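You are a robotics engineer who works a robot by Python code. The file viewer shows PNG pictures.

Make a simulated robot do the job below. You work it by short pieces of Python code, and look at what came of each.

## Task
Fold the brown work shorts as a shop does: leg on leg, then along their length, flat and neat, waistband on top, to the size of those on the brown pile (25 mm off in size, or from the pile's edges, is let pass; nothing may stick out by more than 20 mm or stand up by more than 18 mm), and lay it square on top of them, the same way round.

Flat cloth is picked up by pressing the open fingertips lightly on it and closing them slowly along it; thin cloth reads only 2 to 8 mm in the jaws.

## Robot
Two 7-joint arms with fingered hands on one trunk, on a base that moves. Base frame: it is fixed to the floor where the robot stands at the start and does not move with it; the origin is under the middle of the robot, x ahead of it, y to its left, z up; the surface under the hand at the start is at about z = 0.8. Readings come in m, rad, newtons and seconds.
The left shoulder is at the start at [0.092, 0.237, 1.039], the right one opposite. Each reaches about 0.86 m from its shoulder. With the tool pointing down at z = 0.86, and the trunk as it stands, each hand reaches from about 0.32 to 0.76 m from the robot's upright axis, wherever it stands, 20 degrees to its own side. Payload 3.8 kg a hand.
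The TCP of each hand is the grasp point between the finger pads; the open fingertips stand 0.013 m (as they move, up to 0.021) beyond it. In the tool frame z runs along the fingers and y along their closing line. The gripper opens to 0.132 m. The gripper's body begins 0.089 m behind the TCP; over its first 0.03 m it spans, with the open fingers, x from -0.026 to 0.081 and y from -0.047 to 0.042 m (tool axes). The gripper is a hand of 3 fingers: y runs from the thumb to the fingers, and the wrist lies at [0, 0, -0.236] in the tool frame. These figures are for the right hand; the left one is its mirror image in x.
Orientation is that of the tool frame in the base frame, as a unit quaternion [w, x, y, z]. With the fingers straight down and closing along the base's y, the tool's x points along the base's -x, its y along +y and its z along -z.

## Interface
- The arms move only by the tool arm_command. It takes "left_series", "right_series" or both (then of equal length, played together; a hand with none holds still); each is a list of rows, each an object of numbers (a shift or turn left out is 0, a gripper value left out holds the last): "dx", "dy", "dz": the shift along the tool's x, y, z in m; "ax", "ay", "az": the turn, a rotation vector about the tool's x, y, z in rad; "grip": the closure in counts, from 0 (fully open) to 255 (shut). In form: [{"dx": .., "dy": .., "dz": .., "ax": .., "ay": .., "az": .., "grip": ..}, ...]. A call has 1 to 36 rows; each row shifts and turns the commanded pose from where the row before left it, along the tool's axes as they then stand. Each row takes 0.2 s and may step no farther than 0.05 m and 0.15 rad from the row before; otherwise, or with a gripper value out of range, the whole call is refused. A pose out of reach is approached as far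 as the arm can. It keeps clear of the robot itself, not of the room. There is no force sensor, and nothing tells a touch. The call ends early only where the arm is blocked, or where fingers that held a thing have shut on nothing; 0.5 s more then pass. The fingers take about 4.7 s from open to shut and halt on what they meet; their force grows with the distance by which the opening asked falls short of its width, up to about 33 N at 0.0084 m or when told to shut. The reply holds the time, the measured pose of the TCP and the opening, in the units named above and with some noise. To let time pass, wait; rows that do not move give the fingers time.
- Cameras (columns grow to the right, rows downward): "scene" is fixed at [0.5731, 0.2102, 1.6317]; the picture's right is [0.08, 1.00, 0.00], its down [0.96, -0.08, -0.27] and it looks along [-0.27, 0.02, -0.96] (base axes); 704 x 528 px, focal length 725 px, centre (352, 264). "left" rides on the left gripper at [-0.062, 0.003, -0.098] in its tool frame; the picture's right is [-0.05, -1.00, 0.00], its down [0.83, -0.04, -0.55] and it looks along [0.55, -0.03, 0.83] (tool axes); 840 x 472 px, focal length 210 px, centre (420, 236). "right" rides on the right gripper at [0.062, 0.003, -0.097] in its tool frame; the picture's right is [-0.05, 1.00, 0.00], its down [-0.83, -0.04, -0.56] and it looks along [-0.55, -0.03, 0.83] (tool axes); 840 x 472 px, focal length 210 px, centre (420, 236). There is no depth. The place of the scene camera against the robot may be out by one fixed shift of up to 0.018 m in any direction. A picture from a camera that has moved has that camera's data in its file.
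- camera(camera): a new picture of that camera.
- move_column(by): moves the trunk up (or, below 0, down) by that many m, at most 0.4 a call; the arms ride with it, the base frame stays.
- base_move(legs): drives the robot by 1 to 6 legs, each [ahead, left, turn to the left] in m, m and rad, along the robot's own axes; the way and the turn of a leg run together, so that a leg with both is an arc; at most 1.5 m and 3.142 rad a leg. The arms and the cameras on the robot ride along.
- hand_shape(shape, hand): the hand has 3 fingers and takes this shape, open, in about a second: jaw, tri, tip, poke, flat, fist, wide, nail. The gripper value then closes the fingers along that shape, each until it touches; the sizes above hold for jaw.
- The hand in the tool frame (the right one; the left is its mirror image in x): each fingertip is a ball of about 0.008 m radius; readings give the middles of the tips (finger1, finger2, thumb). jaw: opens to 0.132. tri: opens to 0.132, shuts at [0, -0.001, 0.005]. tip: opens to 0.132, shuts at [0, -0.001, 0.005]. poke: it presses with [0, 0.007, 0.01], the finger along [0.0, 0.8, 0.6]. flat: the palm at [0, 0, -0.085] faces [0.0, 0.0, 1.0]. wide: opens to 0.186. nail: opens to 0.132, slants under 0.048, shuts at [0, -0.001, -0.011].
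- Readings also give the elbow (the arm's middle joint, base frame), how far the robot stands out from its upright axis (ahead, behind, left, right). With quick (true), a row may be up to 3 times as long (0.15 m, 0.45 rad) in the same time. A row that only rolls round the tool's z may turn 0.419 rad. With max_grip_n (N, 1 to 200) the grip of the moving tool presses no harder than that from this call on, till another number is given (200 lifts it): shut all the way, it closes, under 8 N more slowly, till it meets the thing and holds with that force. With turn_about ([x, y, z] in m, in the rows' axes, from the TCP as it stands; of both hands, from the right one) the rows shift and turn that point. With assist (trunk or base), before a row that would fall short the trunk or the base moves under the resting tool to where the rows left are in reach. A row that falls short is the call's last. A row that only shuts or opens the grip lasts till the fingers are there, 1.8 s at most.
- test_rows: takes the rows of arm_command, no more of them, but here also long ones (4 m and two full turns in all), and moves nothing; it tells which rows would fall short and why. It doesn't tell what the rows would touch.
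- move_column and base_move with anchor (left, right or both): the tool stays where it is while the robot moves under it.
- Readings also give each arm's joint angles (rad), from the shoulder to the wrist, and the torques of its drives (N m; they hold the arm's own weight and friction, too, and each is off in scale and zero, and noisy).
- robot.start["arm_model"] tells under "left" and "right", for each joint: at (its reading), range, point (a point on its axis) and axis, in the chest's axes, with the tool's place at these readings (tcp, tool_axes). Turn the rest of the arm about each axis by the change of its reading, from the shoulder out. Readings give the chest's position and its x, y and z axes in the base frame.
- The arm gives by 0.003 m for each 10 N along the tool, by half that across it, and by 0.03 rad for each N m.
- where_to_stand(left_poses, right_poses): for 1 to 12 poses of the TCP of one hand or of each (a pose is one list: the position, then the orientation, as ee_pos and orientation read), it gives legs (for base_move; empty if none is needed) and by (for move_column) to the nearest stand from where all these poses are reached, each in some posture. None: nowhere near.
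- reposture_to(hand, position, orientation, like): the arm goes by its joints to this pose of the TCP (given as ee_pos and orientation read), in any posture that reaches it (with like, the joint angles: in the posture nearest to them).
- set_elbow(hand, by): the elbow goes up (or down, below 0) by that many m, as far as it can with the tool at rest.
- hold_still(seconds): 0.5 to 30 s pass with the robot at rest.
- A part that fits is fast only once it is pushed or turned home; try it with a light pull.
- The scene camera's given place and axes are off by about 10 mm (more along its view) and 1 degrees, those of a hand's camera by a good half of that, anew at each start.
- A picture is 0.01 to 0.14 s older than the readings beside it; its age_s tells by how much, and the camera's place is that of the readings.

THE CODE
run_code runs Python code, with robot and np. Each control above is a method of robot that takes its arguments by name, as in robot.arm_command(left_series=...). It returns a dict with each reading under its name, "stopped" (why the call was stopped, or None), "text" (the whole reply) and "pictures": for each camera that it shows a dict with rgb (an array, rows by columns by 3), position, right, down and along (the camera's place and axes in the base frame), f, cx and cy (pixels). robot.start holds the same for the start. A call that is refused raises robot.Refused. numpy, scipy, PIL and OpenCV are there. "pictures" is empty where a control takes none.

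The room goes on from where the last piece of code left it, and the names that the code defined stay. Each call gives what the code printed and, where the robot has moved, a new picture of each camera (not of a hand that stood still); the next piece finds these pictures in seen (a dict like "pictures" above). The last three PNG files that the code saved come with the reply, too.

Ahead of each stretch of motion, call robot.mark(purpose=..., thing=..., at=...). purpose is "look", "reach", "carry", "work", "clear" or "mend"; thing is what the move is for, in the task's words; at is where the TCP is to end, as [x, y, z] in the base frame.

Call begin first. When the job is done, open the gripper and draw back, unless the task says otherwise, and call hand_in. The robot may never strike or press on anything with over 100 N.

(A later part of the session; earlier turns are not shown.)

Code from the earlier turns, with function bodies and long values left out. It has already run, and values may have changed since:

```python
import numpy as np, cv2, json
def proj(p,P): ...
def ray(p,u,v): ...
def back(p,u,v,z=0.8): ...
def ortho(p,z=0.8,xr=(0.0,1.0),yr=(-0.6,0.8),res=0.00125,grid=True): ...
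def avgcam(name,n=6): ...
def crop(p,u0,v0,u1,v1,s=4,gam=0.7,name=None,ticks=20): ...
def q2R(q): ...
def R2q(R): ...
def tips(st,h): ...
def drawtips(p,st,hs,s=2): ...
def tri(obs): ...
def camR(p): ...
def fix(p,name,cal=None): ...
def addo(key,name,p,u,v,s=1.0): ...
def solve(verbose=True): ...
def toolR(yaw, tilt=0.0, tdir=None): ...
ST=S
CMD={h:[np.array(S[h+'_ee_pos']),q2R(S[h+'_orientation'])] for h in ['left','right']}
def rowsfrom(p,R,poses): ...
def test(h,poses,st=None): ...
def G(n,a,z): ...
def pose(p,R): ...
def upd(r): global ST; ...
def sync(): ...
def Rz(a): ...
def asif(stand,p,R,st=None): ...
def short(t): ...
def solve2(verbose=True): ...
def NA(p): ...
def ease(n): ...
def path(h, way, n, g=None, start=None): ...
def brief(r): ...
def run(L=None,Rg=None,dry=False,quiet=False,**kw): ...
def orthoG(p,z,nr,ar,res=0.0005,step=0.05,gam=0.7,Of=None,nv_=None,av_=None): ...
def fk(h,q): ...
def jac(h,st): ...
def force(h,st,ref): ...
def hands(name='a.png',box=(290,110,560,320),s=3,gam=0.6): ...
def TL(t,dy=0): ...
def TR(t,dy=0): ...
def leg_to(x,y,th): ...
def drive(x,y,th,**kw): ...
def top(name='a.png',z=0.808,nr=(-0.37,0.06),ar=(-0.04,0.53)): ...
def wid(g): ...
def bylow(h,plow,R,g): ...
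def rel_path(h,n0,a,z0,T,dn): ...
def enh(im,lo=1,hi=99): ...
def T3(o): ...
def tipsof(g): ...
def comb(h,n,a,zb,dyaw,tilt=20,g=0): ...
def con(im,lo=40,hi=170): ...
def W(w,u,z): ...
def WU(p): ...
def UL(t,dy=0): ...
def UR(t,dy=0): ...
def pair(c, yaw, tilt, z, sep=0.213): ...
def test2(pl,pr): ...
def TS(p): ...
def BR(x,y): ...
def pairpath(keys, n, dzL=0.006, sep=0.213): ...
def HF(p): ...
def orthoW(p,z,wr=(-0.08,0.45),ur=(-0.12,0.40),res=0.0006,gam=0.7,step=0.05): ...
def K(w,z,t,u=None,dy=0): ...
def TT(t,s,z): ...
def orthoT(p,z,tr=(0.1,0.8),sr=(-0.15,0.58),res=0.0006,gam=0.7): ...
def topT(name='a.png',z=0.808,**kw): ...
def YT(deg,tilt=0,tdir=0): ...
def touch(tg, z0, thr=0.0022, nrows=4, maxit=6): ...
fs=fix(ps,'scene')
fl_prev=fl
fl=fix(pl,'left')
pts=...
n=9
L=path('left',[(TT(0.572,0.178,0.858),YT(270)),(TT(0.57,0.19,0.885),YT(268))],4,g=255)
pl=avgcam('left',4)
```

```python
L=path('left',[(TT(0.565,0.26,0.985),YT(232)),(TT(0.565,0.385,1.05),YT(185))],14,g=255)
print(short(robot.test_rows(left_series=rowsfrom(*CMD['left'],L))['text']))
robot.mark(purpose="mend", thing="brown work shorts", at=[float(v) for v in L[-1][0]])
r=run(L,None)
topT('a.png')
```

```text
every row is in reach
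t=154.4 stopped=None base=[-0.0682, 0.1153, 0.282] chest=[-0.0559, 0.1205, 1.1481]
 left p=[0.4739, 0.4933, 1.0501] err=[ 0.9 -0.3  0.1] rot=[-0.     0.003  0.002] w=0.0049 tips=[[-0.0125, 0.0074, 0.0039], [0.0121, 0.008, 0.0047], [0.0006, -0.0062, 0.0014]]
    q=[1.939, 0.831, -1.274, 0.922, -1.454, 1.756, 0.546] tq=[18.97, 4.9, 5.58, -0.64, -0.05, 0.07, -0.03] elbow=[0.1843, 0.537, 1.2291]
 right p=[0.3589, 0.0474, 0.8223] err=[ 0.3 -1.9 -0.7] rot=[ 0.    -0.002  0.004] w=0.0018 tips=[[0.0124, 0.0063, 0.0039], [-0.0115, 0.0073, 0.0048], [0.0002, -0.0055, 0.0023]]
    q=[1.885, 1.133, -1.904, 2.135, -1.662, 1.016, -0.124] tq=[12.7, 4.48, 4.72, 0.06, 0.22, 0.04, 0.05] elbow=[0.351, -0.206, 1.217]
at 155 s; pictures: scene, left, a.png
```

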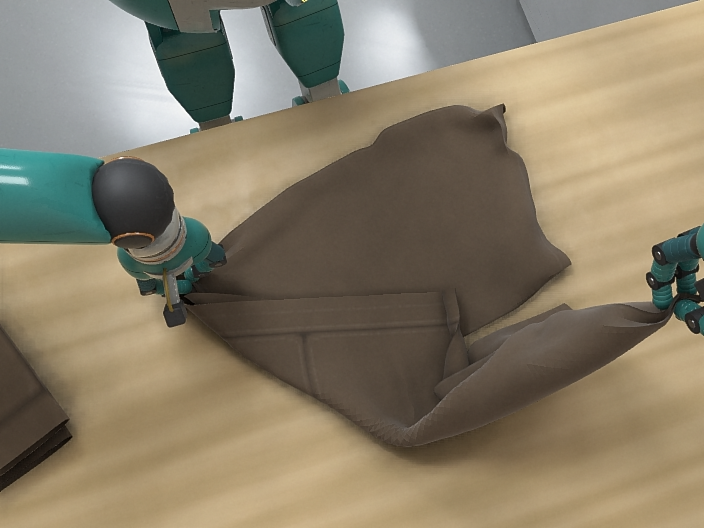

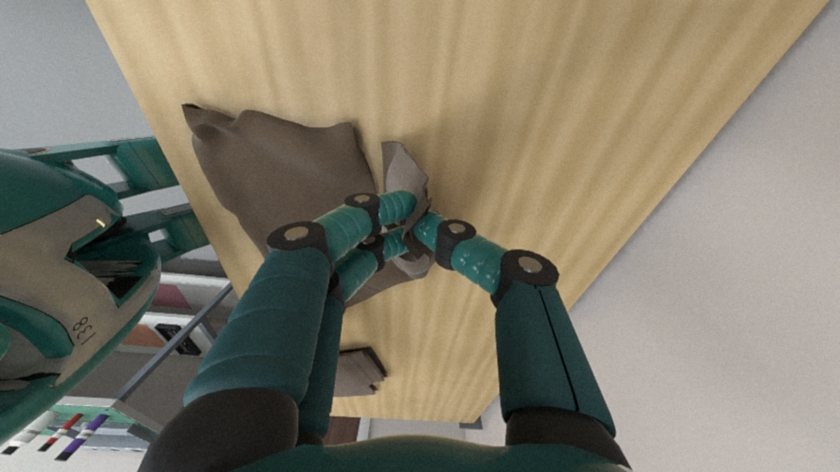

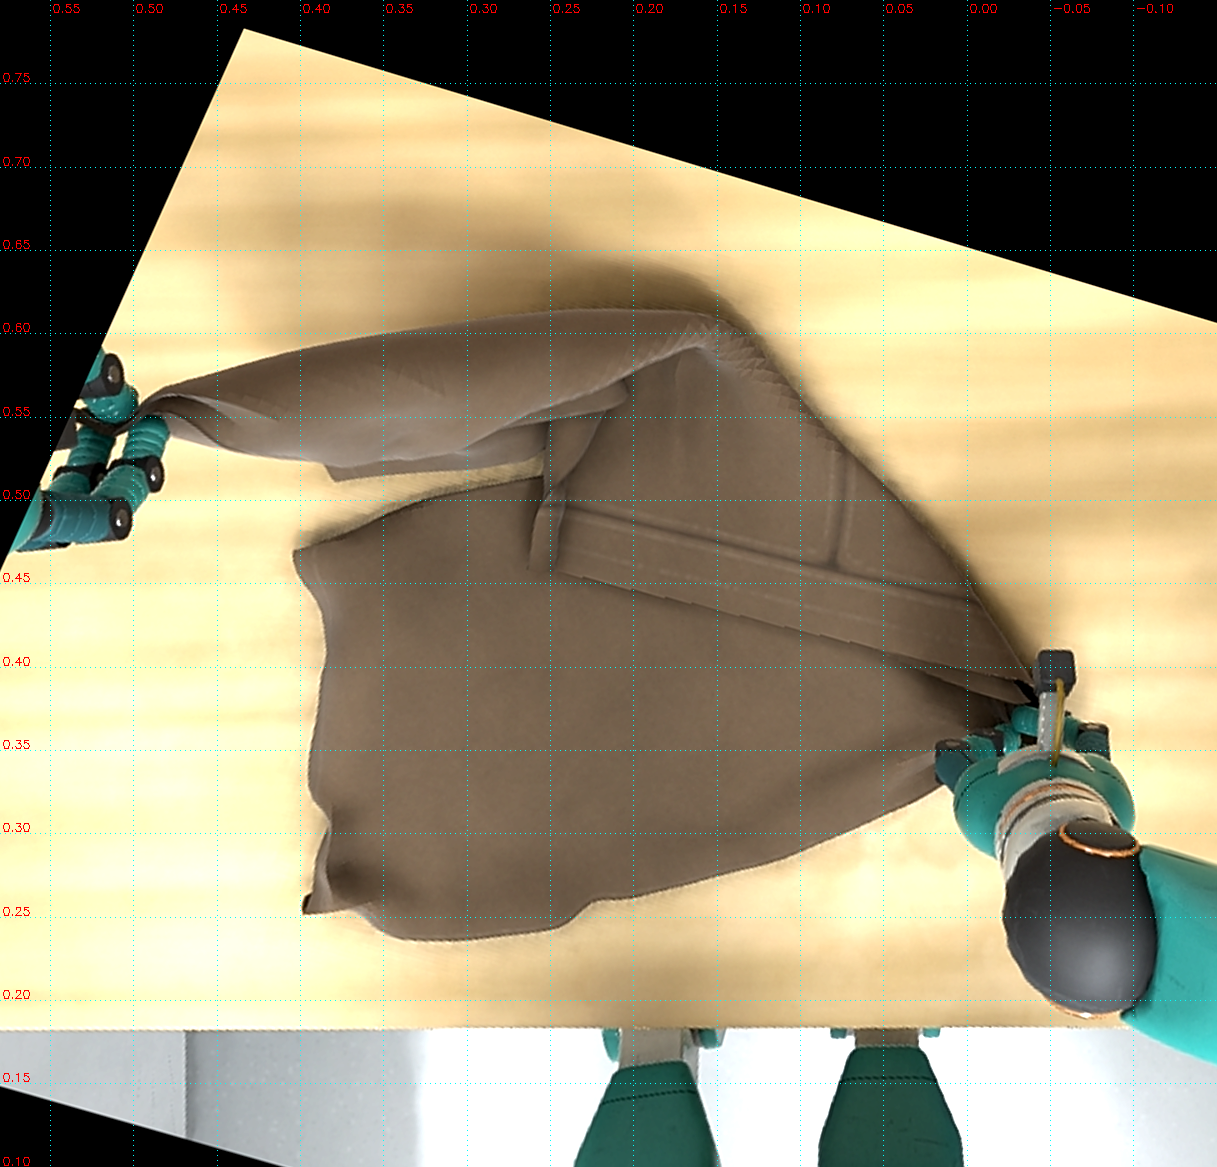

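```python
ps=avgcam('scene',8); fs=fix(ps,'scene')
crop(ps,400,270,520,420,s=8,gam=0.6,name='a.png')
c0=CMD['right']
Rg=[(TT(0.361,-0.026-d,0.823),YT(-90),g) for d,g in ((0.0,240),(0.002,228),(0.005,216),(0.007,205))]
Rg+=path('right',[(TT(0.361,-0.032,0.865),YT(-97)),(TT(0.40,0.10,0.915),YT(-175)),(TT(0.472,0.245,0.888),YT(-257))],26,g=185,start=(Rg[-1][0],Rg[-1][1]))
rows=rowsfrom(*CMD['right'],Rg)
print(max(np.linalg.norm([r_['ax'],r_['ay'],r_['az']]) for r_ in rows))
print(short(robot.test_rows(right_series=rows)['text']))
```

```text
0.14014945155209088
every row is in reach
at 155 s; pictures: scene, a.png
```

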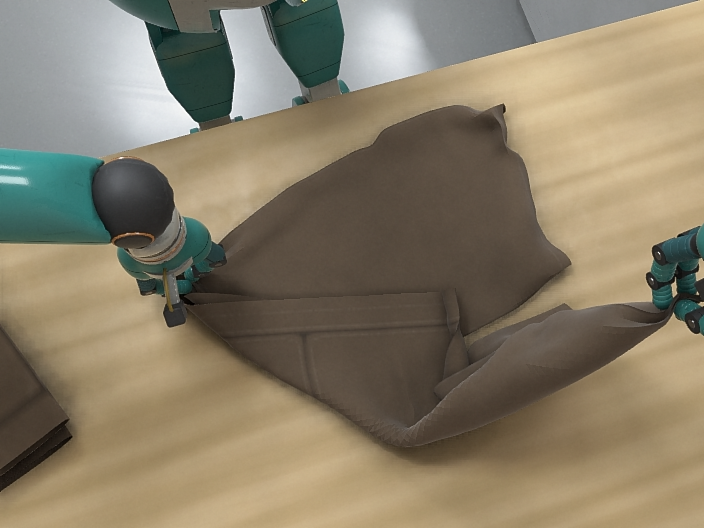

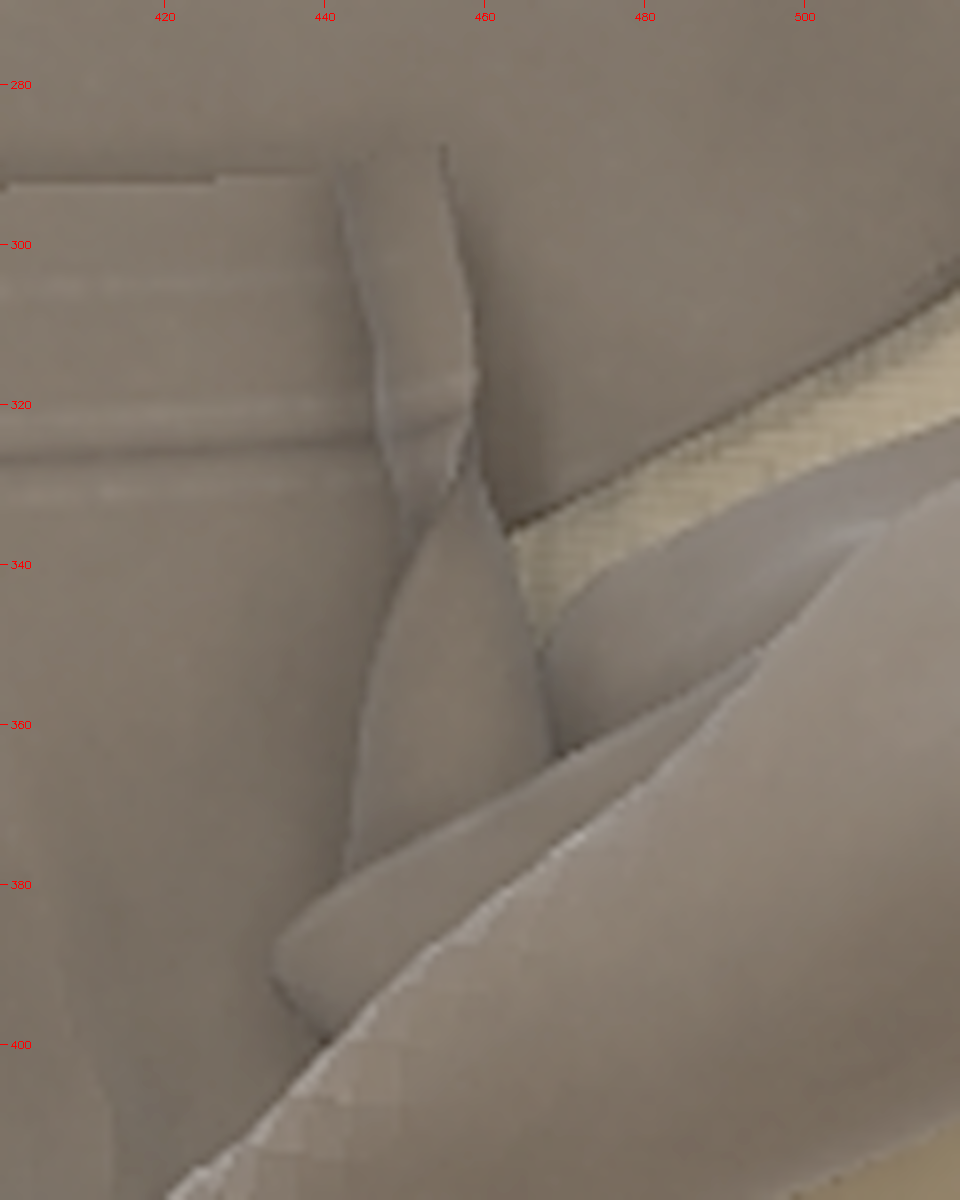

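```python
robot.mark(purpose="mend", thing="brown work shorts", at=[float(v) for v in Rg[-1][0]])
r=run(None,Rg)
pr=avgcam('right',8)
crop(pr,270,60,570,320,s=5,gam=0.55,name='b.png')
```

```text
t=161.9 stopped=None base=[-0.0682, 0.1153, 0.282] chest=[-0.0549, 0.1208, 1.1469]
 left p=[0.4742, 0.4933, 1.0504] err=[ 1.2 -0.3  0.4] rot=[-0.     0.003  0.002] w=0.0049 tips=[[-0.0125, 0.0074, 0.0039], [0.0121, 0.008, 0.0047], [0.0006, -0.0062, 0.0014]]
    q=[1.946, 0.833, -1.272, 0.923, -1.454, 1.759, 0.548] tq=[18.64, 5.53, 5.7, -0.41, -0.04, 0.02, 0.0] elbow=[0.185, 0.5369, 1.2279]
 right p=[0.41, 0.3356, 0.8864] err=[-1.  -1.8 -1.6] rot=[-0.001  0.006  0.002] w=0.0353 tips=[[0.0117, 0.0256, 0.0059], [-0.0119, 0.026, 0.0051], [-0.0001, -0.0272, 0.005]]
    q=[2.117, 0.3, -1.864, 1.1, -1.059, 1.183, 2.498] tq=[17.71, 7.18, 4.43, -2.48, 0.26, -0.06, 0.21] elbow=[0.3289, 0.066, 1.222]
at 162 s; pictures: scene, right, b.png
```

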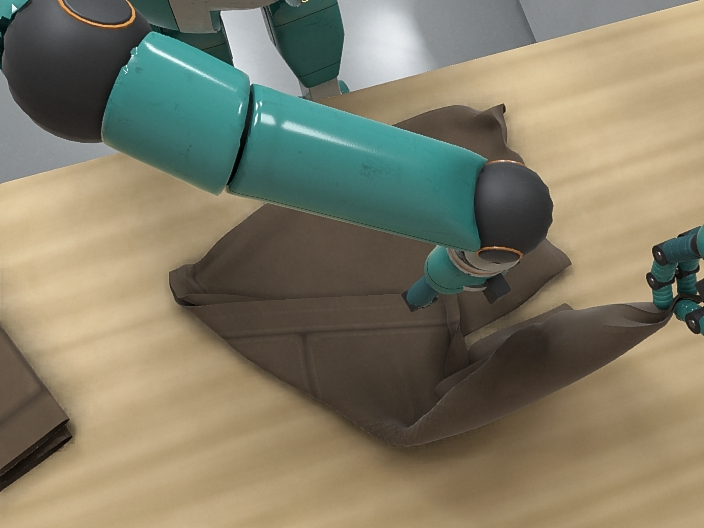

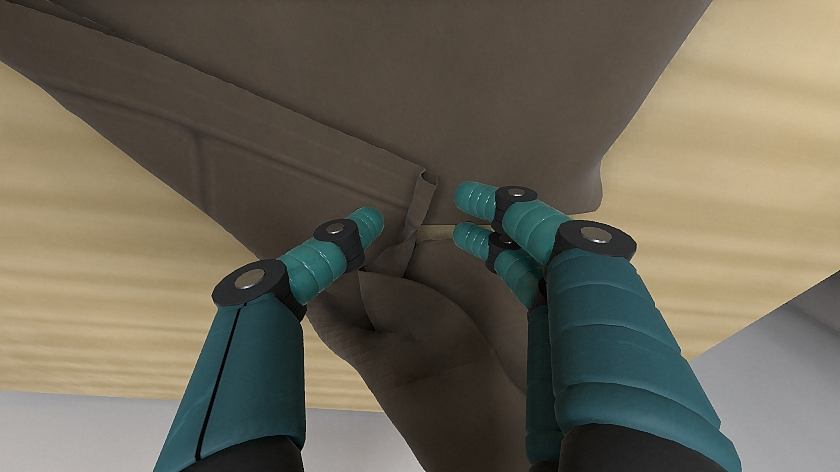

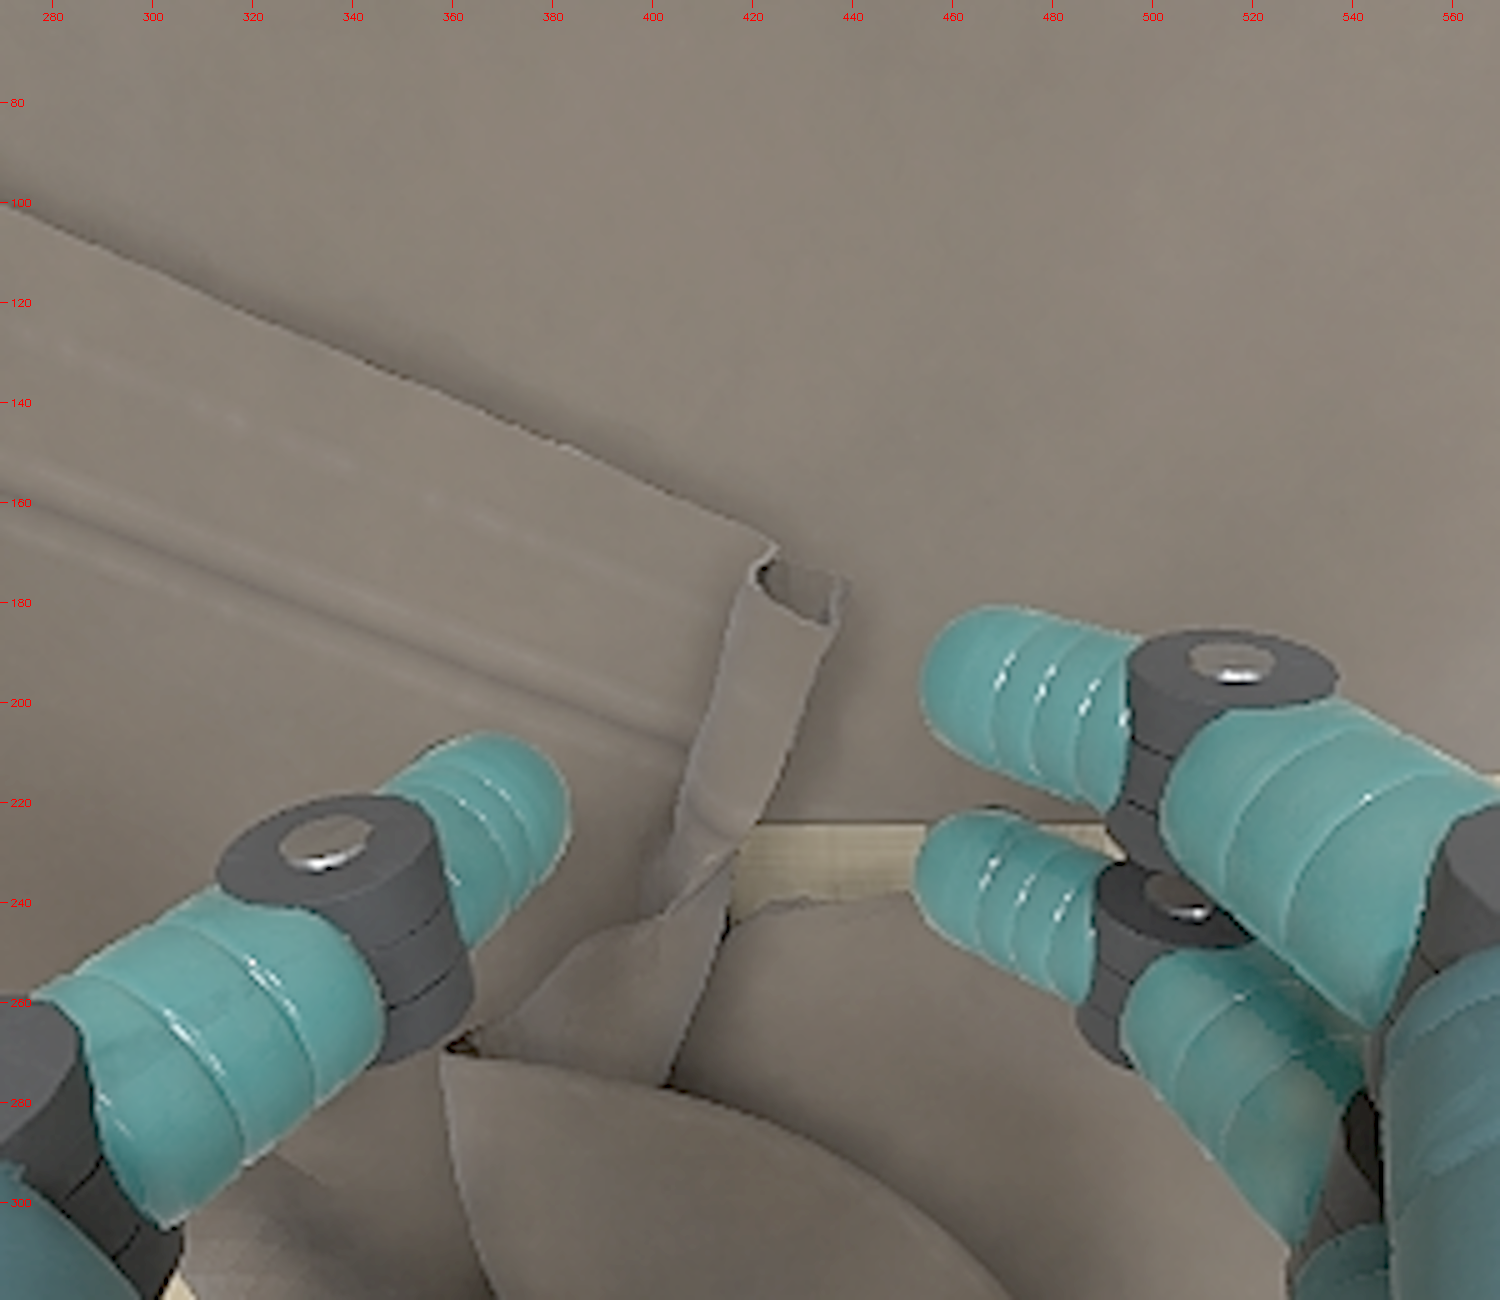

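```python
pr=avgcam('right',16); fr=fix(pr,'right')
crop(pr,390,145,470,245,s=12,gam=0.55,name='b.png',ticks=10)
for nm,a,b_ in [('base',(440.5,291),(424.5,169)),('topin',(442.5,291),(420,174)),('topout',(454.5,288),(435,184.5)),('seam_in',(447,324),(407,210)),('seam_out',(458.5,321),(417,230)),('centre',(304,334),(195,131))]:
    X,e=tri([(fs,*a),(fr,*b_)]); print(nm,TS(X),e)
```

```text
base [0.46  0.245 0.822] [[1.1, -0.0], [-1.5, -0.8]]
topin [0.462 0.243 0.832] [[-0.4, 0.0], [0.6, 0.3]]
topout [0.465 0.255 0.842] [[-0.9, 0.1], [1.3, 0.6]]
seam_in [0.498 0.238 0.821] [[-0.5, 0.0], [0.6, 0.3]]
seam_out [0.501 0.247 0.844] [[-0.0, 0.0], [0.0, 0.0]]
centre [0.463 0.082 0.817] [[0.2, 0.2], [-0.5, -0.5]]
at 162 s; pictures: b.png
```

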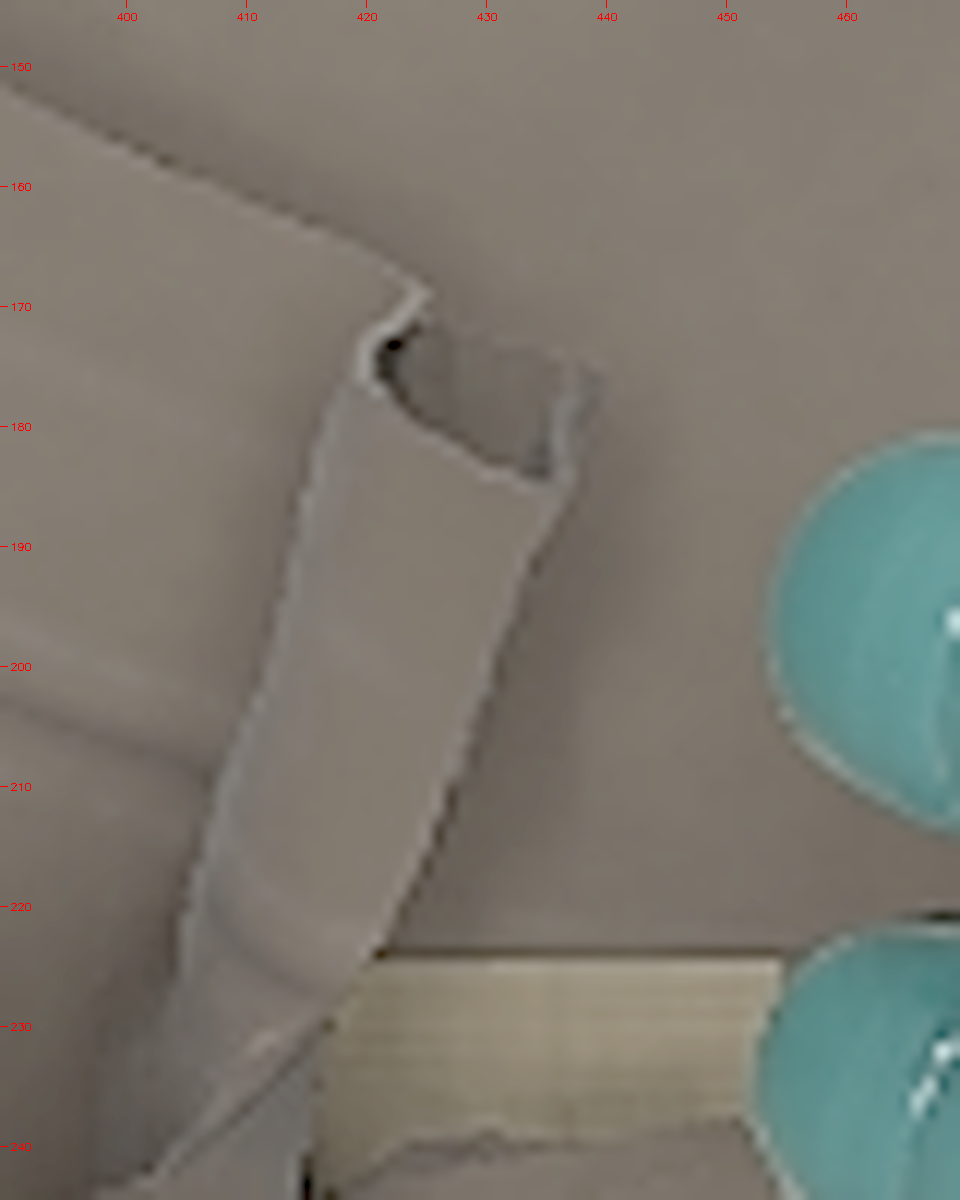

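```python
print(ST["right joints allow a turn about the tool's z of"])
Rg=path('right',[(TT(0.479,0.247,0.862),YT(-267)),(TT(0.481,0.248,0.837),YT(-272))],5,g=192)
print(short(robot.test_rows(right_series=rowsfrom(*CMD['right'],Rg))['text']))
robot.mark(purpose="mend", thing="brown work shorts", at=[float(v) for v in Rg[-1][0]])
r=run(None,Rg)
fr_prev=fr
pr=avgcam('right',8); fr=fix(pr,'right')
crop(pr,300,100,540,300,s=6,gam=0.55,name='b.png')
```

```text
[0.524, -5.585]
every row is in reach
t=163.3 stopped=None base=[-0.0682, 0.1153, 0.282] chest=[-0.0548, 0.1207, 1.1469]
 left p=[0.4742, 0.4932, 1.0505] err=[ 1.2 -0.4  0.5] rot=[-0.     0.003  0.002] w=0.0049 tips=[[-0.0125, 0.0074, 0.0039], [0.0121, 0.008, 0.0047], [0.0006, -0.0062, 0.0014]]
    q=[1.946, 0.833, -1.272, 0.923, -1.454, 1.759, 0.548] tq=[18.83, 5.47, 5.62, -0.52, -0.05, 0.01, -0.03] elbow=[0.185, 0.5369, 1.2279]
 right p=[0.4193, 0.3405, 0.8353] err=[ 0.1 -1.7 -1.7] rot=[ 0.002  0.004 -0.001] w=0.0339 tips=[[0.0125, 0.0238, 0.0052], [-0.0115, 0.0247, 0.0059], [-0.0004, -0.0241, 0.0038]]
    q=[2.035, 0.222, -1.922, 0.984, -1.056, 1.124, 2.709] tq=[16.88, 6.37, 4.02, -2.91, 0.28, 0.01, 0.06] elbow=[0.3261, 0.08, 1.187]
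at 163 s; pictures: scene, right, b.png
```

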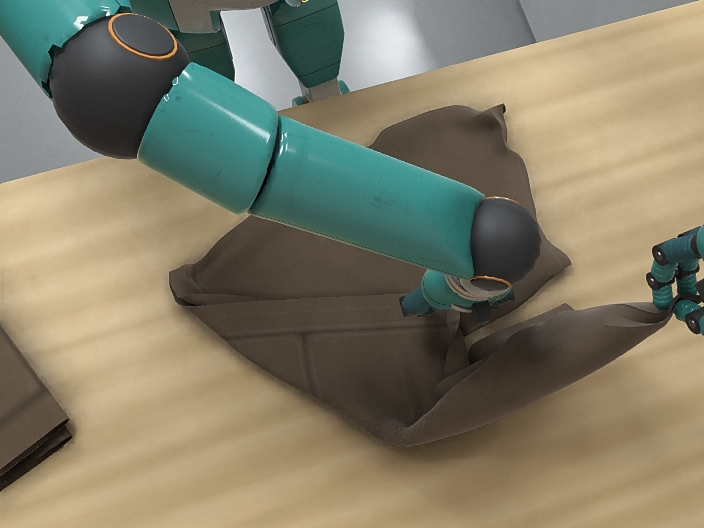

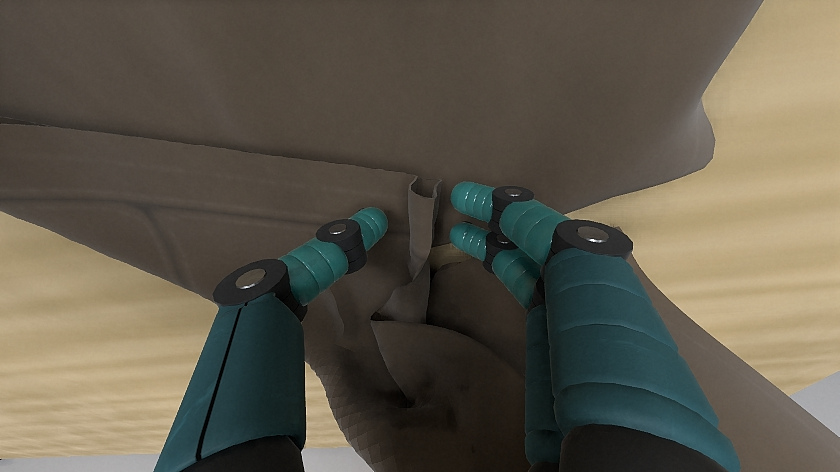

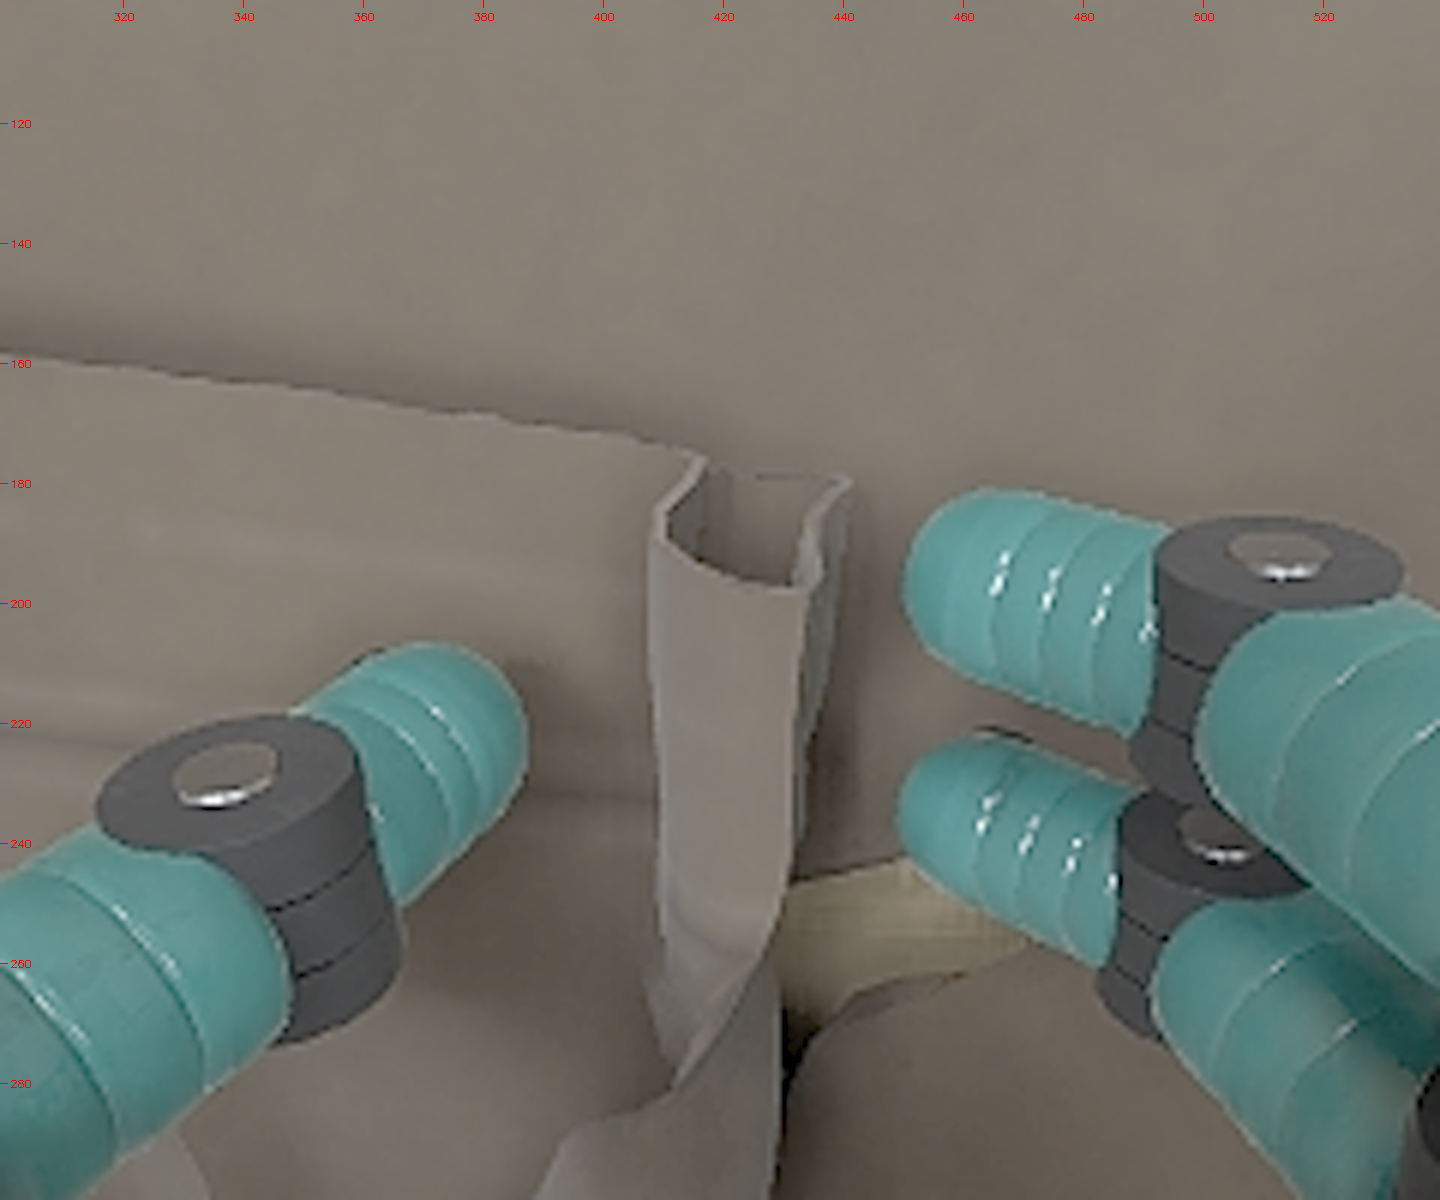

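```python
for nm,a,b_ in [('base',(424.5,169),(416,176)),('topin',(420,174),(409,187)),('topout',(435,184.5),(433,198)),('outbase',(438.5,176),(441,179.5))]:
    X,e=tri([(fr_prev,*a),(fr,*b_)]); print(nm,TS(X),e)
n=7
Rg=[]
for i in range(1,n+1):
    f=i/n
    Rg.append((TT(0.481,0.248,0.837-0.001*min(1,2*f)),YT(-272),int(round(192+(255-192)*f))))
Rg+=[(Rg[-1][0],Rg[-1][1],255)]*2
r=run(None,Rg,max_grip_n=14,quiet=True)
print(ST['right_width'])
pr=avgcam('right',4)
crop(pr,320,100,520,300,s=5,gam=0.55,name='a.png')
Rg=path('right',[(TT(0.481,0.243,0.858),YT(-271)),(TT(0.483,0.225,0.885),YT(-266))],4,g=255)
r=run(None,Rg)
pr=avgcam('right',4)
crop(pr,270,60,570,320,s=4,gam=0.55,name='b.png')
```

```text
base [0.464 0.247 0.81 ] [[-0.0, -0.3], [0.1, 0.4]]
topin [0.464 0.243 0.825] [[0.0, 0.1], [-0.1, -0.1]]
topout [0.467 0.255 0.835] [[0.2, 0.4], [-0.4, -0.5]]
outbase [0.474 0.262 0.789] [[0.1, 0.2], [-0.1, -0.2]]
0.0063
t=167.8 stopped=None base=[-0.0682, 0.1153, 0.282] chest=[-0.0548, 0.1206, 1.1469]
 left p=[0.4742, 0.4932, 1.0503] err=[ 1.2 -0.4  0.3] rot=[-0.     0.003  0.002] w=0.0049 tips=[[-0.0125, 0.0074, 0.0039], [0.0121, 0.008, 0.0047], [0.0006, -0.0062, 0.0014]]
    q=[1.946, 0.833, -1.272, 0.923, -1.454, 1.759, 0.548] tq=[18.82, 5.23, 5.55, -0.34, -0.07, 0.07, 0.02] elbow=[0.185, 0.5369, 1.2279]
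 right p=[0.4255, 0.3178, 0.8843] err=[-0.4 -2.3 -0.7] rot=[-0.004  0.001  0.001] w=0.0028 tips=[[0.0116, 0.0064, 0.0041], [-0.0117, 0.007, 0.0043], [0.0001, -0.0068, 0.0015]]
    q=[2.115, 0.34, -1.892, 1.121, -1.052, 1.169, 2.627] tq=[17.52, 7.02, 4.26, -3.09, 0.33, 0.0, 0.12] elbow=[0.3351, 0.0539, 1.2251]
at 168 s; pictures: scene, right, a.png, b.png
```

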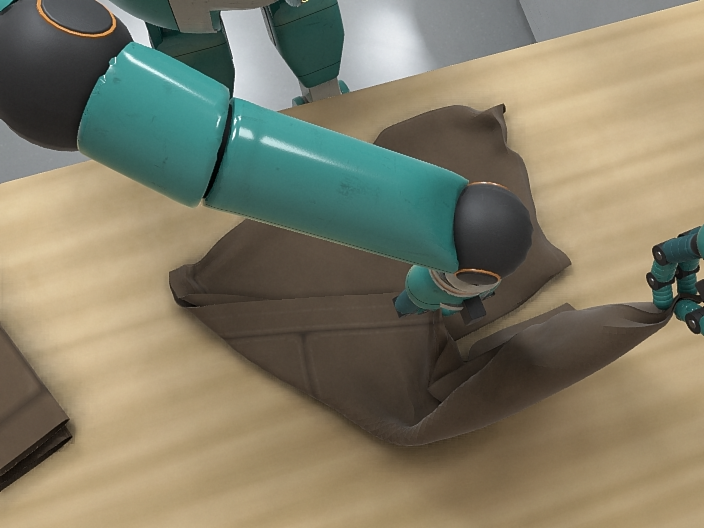

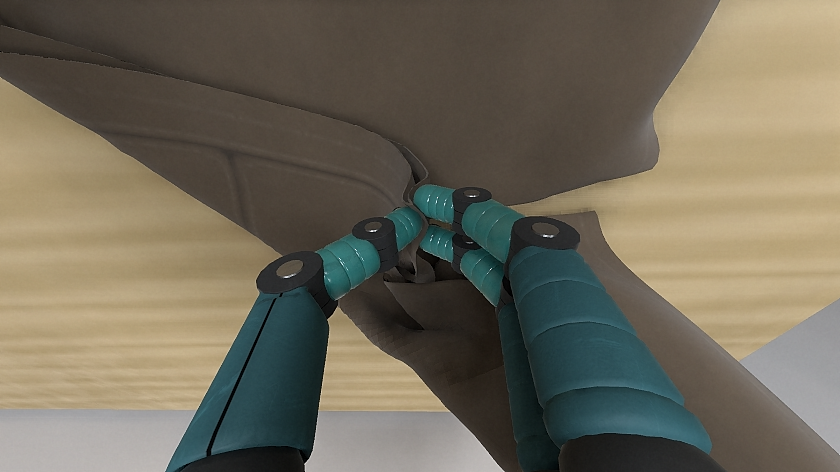

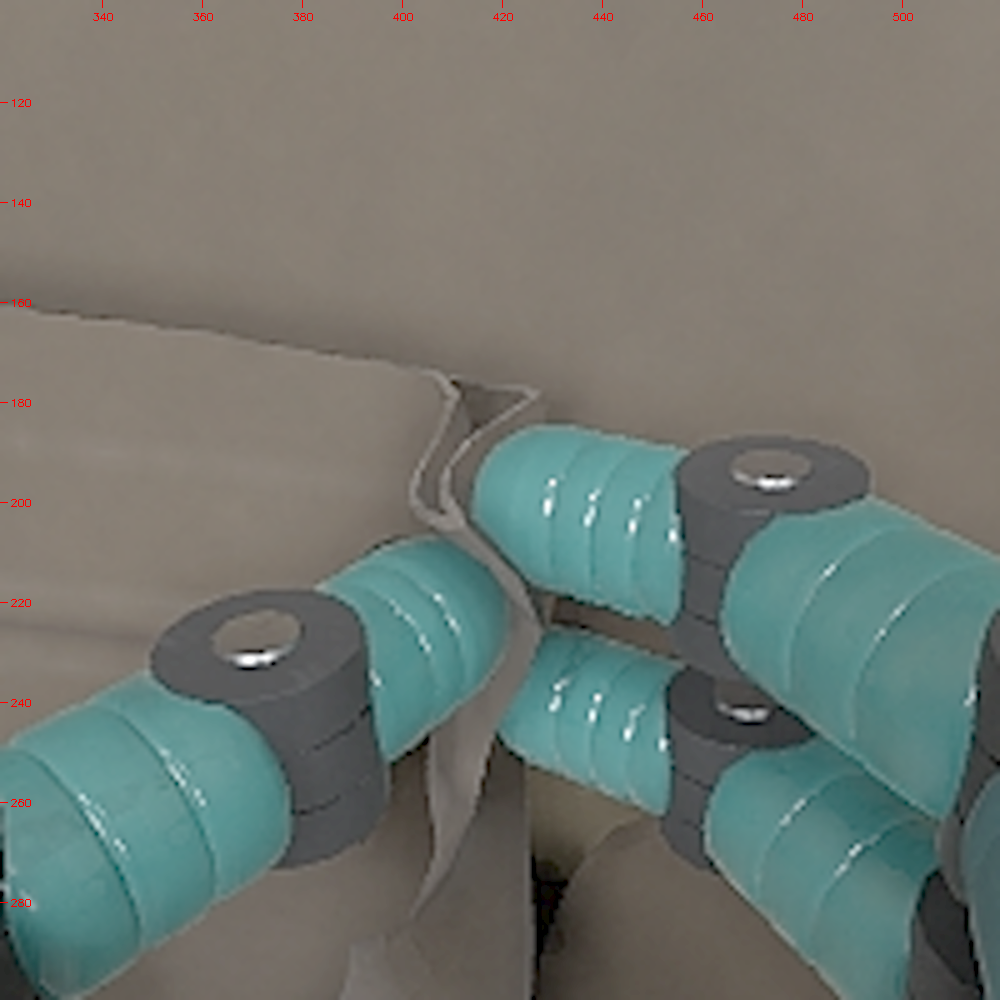

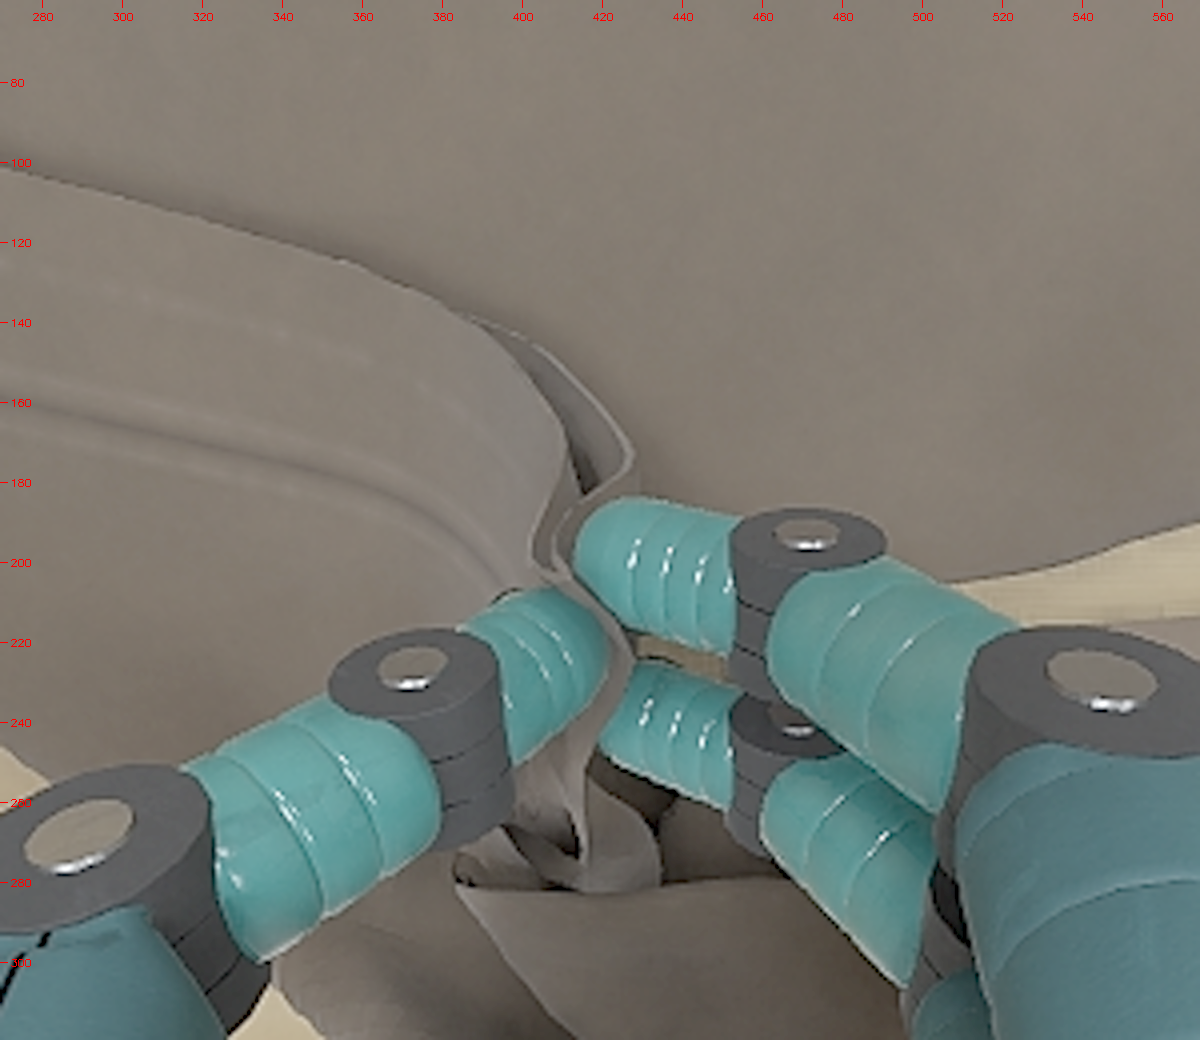

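```python
Rg=path('right',[(TT(0.50,0.14,0.965),YT(-235)),(TT(0.55,0.03,1.005),YT(-200)),(TT(0.58,-0.035,1.0),YT(-180))],16,g=255)
L=path('left',[(TT(0.575,0.388,1.07),YT(182)),(TT(0.58,0.39,1.09),YT(180))],16,g=255)
print(short(test2(L,Rg)))
print([round(float(np.linalg.norm(a[0]-b_[0])),3) for a,b_ in zip(L,Rg)])
robot.mark(purpose="mend", thing="brown work shorts", at=[float(v) for v in Rg[-1][0]])
r=run(L,Rg)
topT('a.png')
```

```text
every row is in reach
[0.244, 0.245, 0.248, 0.253, 0.262, 0.273, 0.287, 0.303, 0.32, 0.338, 0.357, 0.376, 0.394, 0.41, 0.423, 0.434]
t=171.6 stopped=None base=[-0.0682, 0.1153, 0.282] chest=[-0.0551, 0.1207, 1.1473]
 left p=[0.4882, 0.5012, 1.09] err=[ 1.5 -0.4 -0. ] rot=[-0.004  0.001 -0.   ] w=0.0049 tips=[[-0.0125, 0.0074, 0.0039], [0.0121, 0.008, 0.0047], [0.0006, -0.0062, 0.0014]]
    q=[2.033, 0.737, -1.285, 0.661, -1.471, 1.826, 0.314] tq=[19.39, 4.98, 4.15, -0.43, -0.13, 0.06, -0.01] elbow=[0.2, 0.5031, 1.2479]
 right p=[0.5749, 0.0838, 0.9987] err=[ 0.2 -2.1 -1.3] rot=[ 0.001  0.004 -0.003] w=0.0024 tips=[[0.0116, 0.0064, 0.0041], [-0.0123, 0.0058, 0.0038], [0.0001, -0.0068, 0.0015]]
    q=[2.058, 0.913, -1.712, 1.124, -1.166, 1.468, 0.656] tq=[17.39, 5.83, 4.73, -1.93, 0.06, 0.02, 0.24] elbow=[0.3621, -0.1242, 1.2551]
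at 172 s; pictures: scene, right, left, a.png
```

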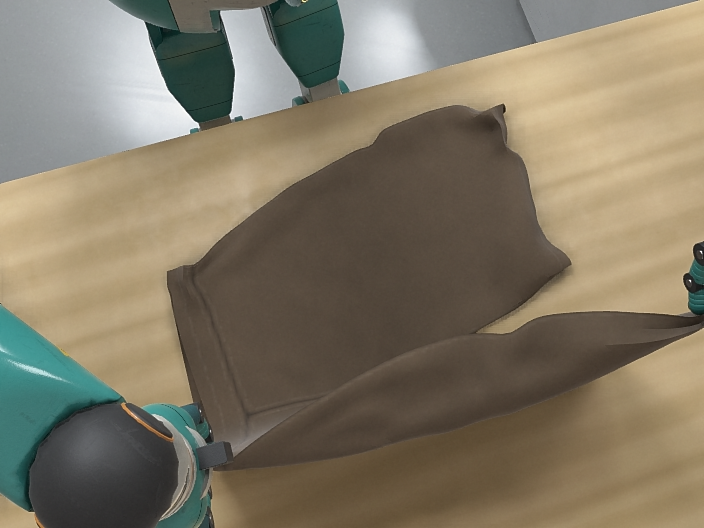

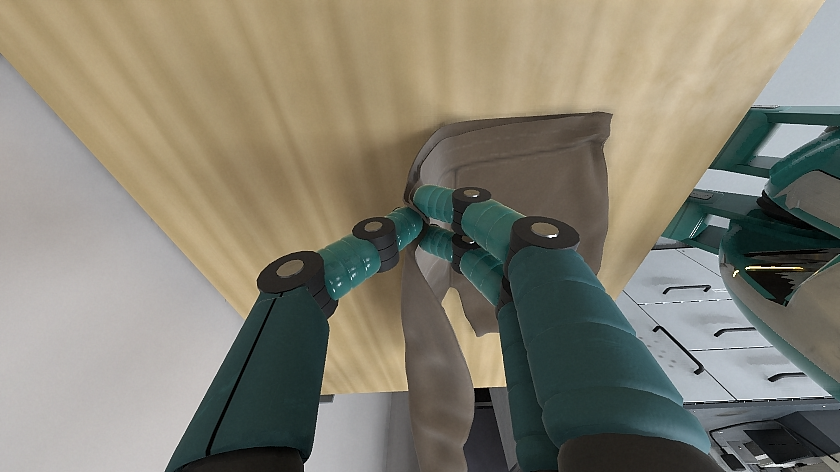

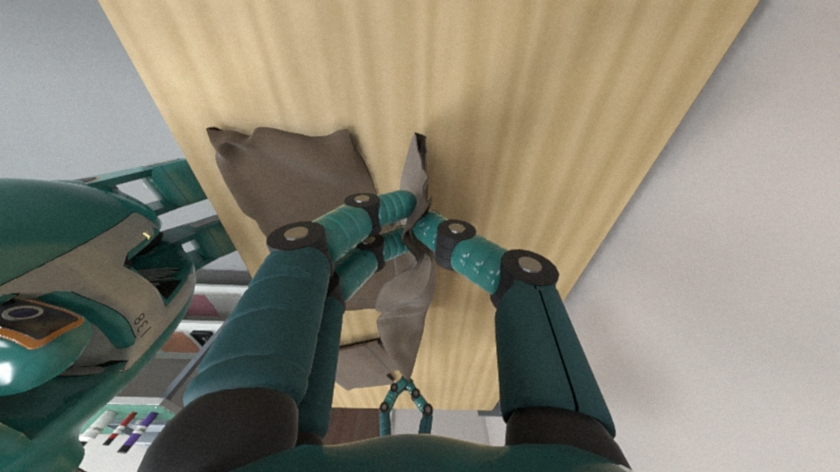

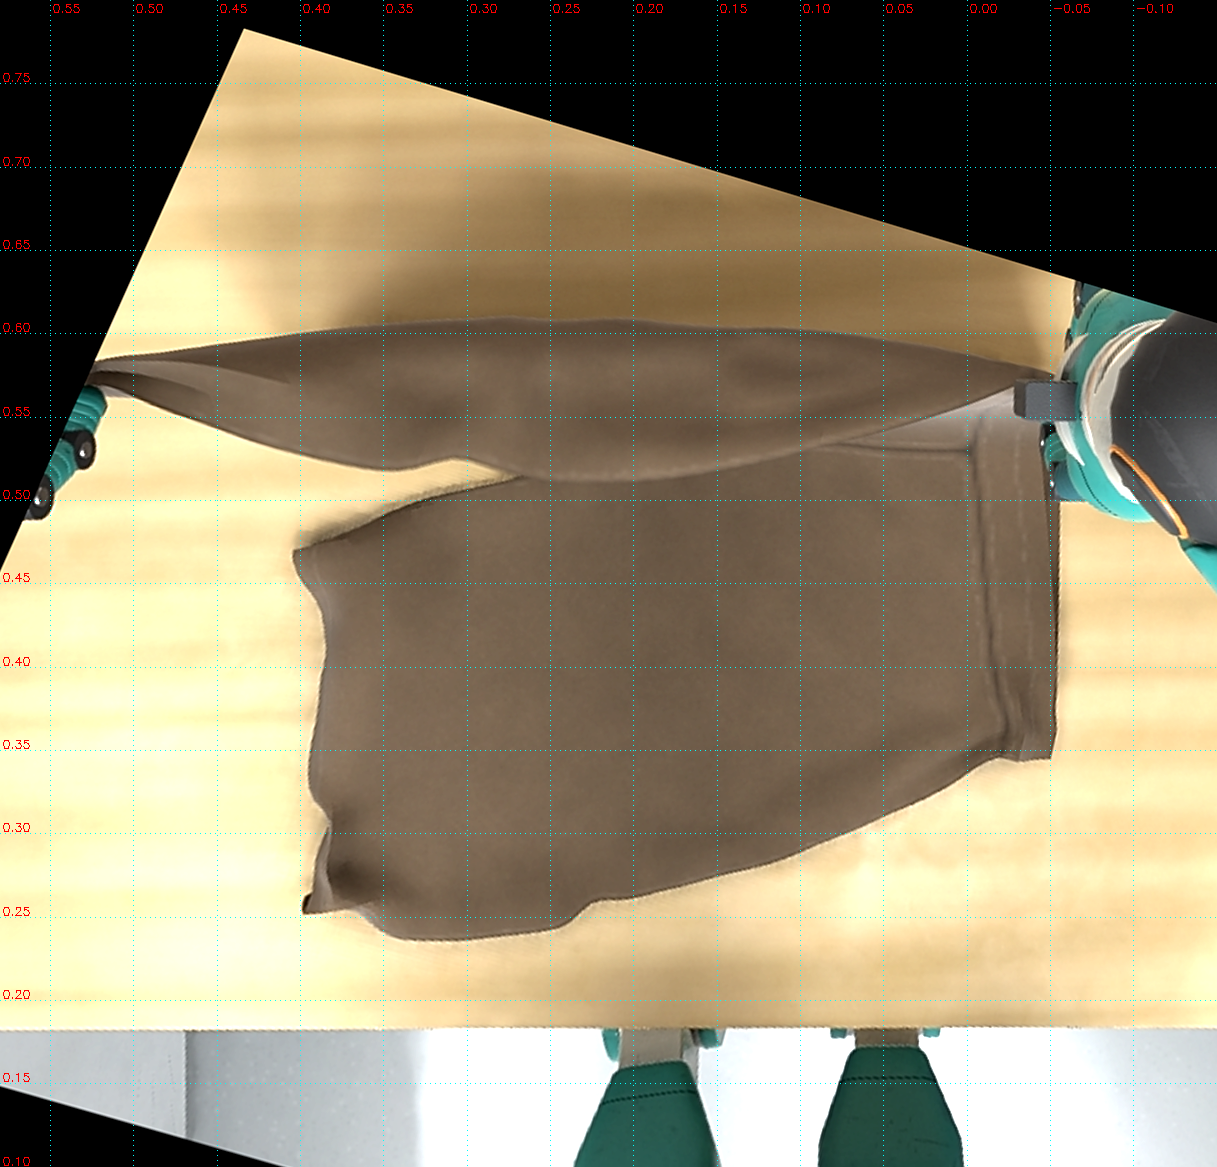

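```python
pl=avgcam('left',12); fl=fix(pl,'left'); pr=avgcam('right',8); fr=fix(pr,'right'); ps=avgcam('scene',8); fs=fix(ps,'scene')
crop(pl,190,100,450,240,s=6,gam=0.55,name='a.png')
crop(pr,380,90,640,350,s=5,gam=0.55,name='b.png')
crop(ps,430,85,600,350,s=5,gam=0.6,name='c.png')
```

```text
at 172 s; pictures: a.png, b.png, c.png
```

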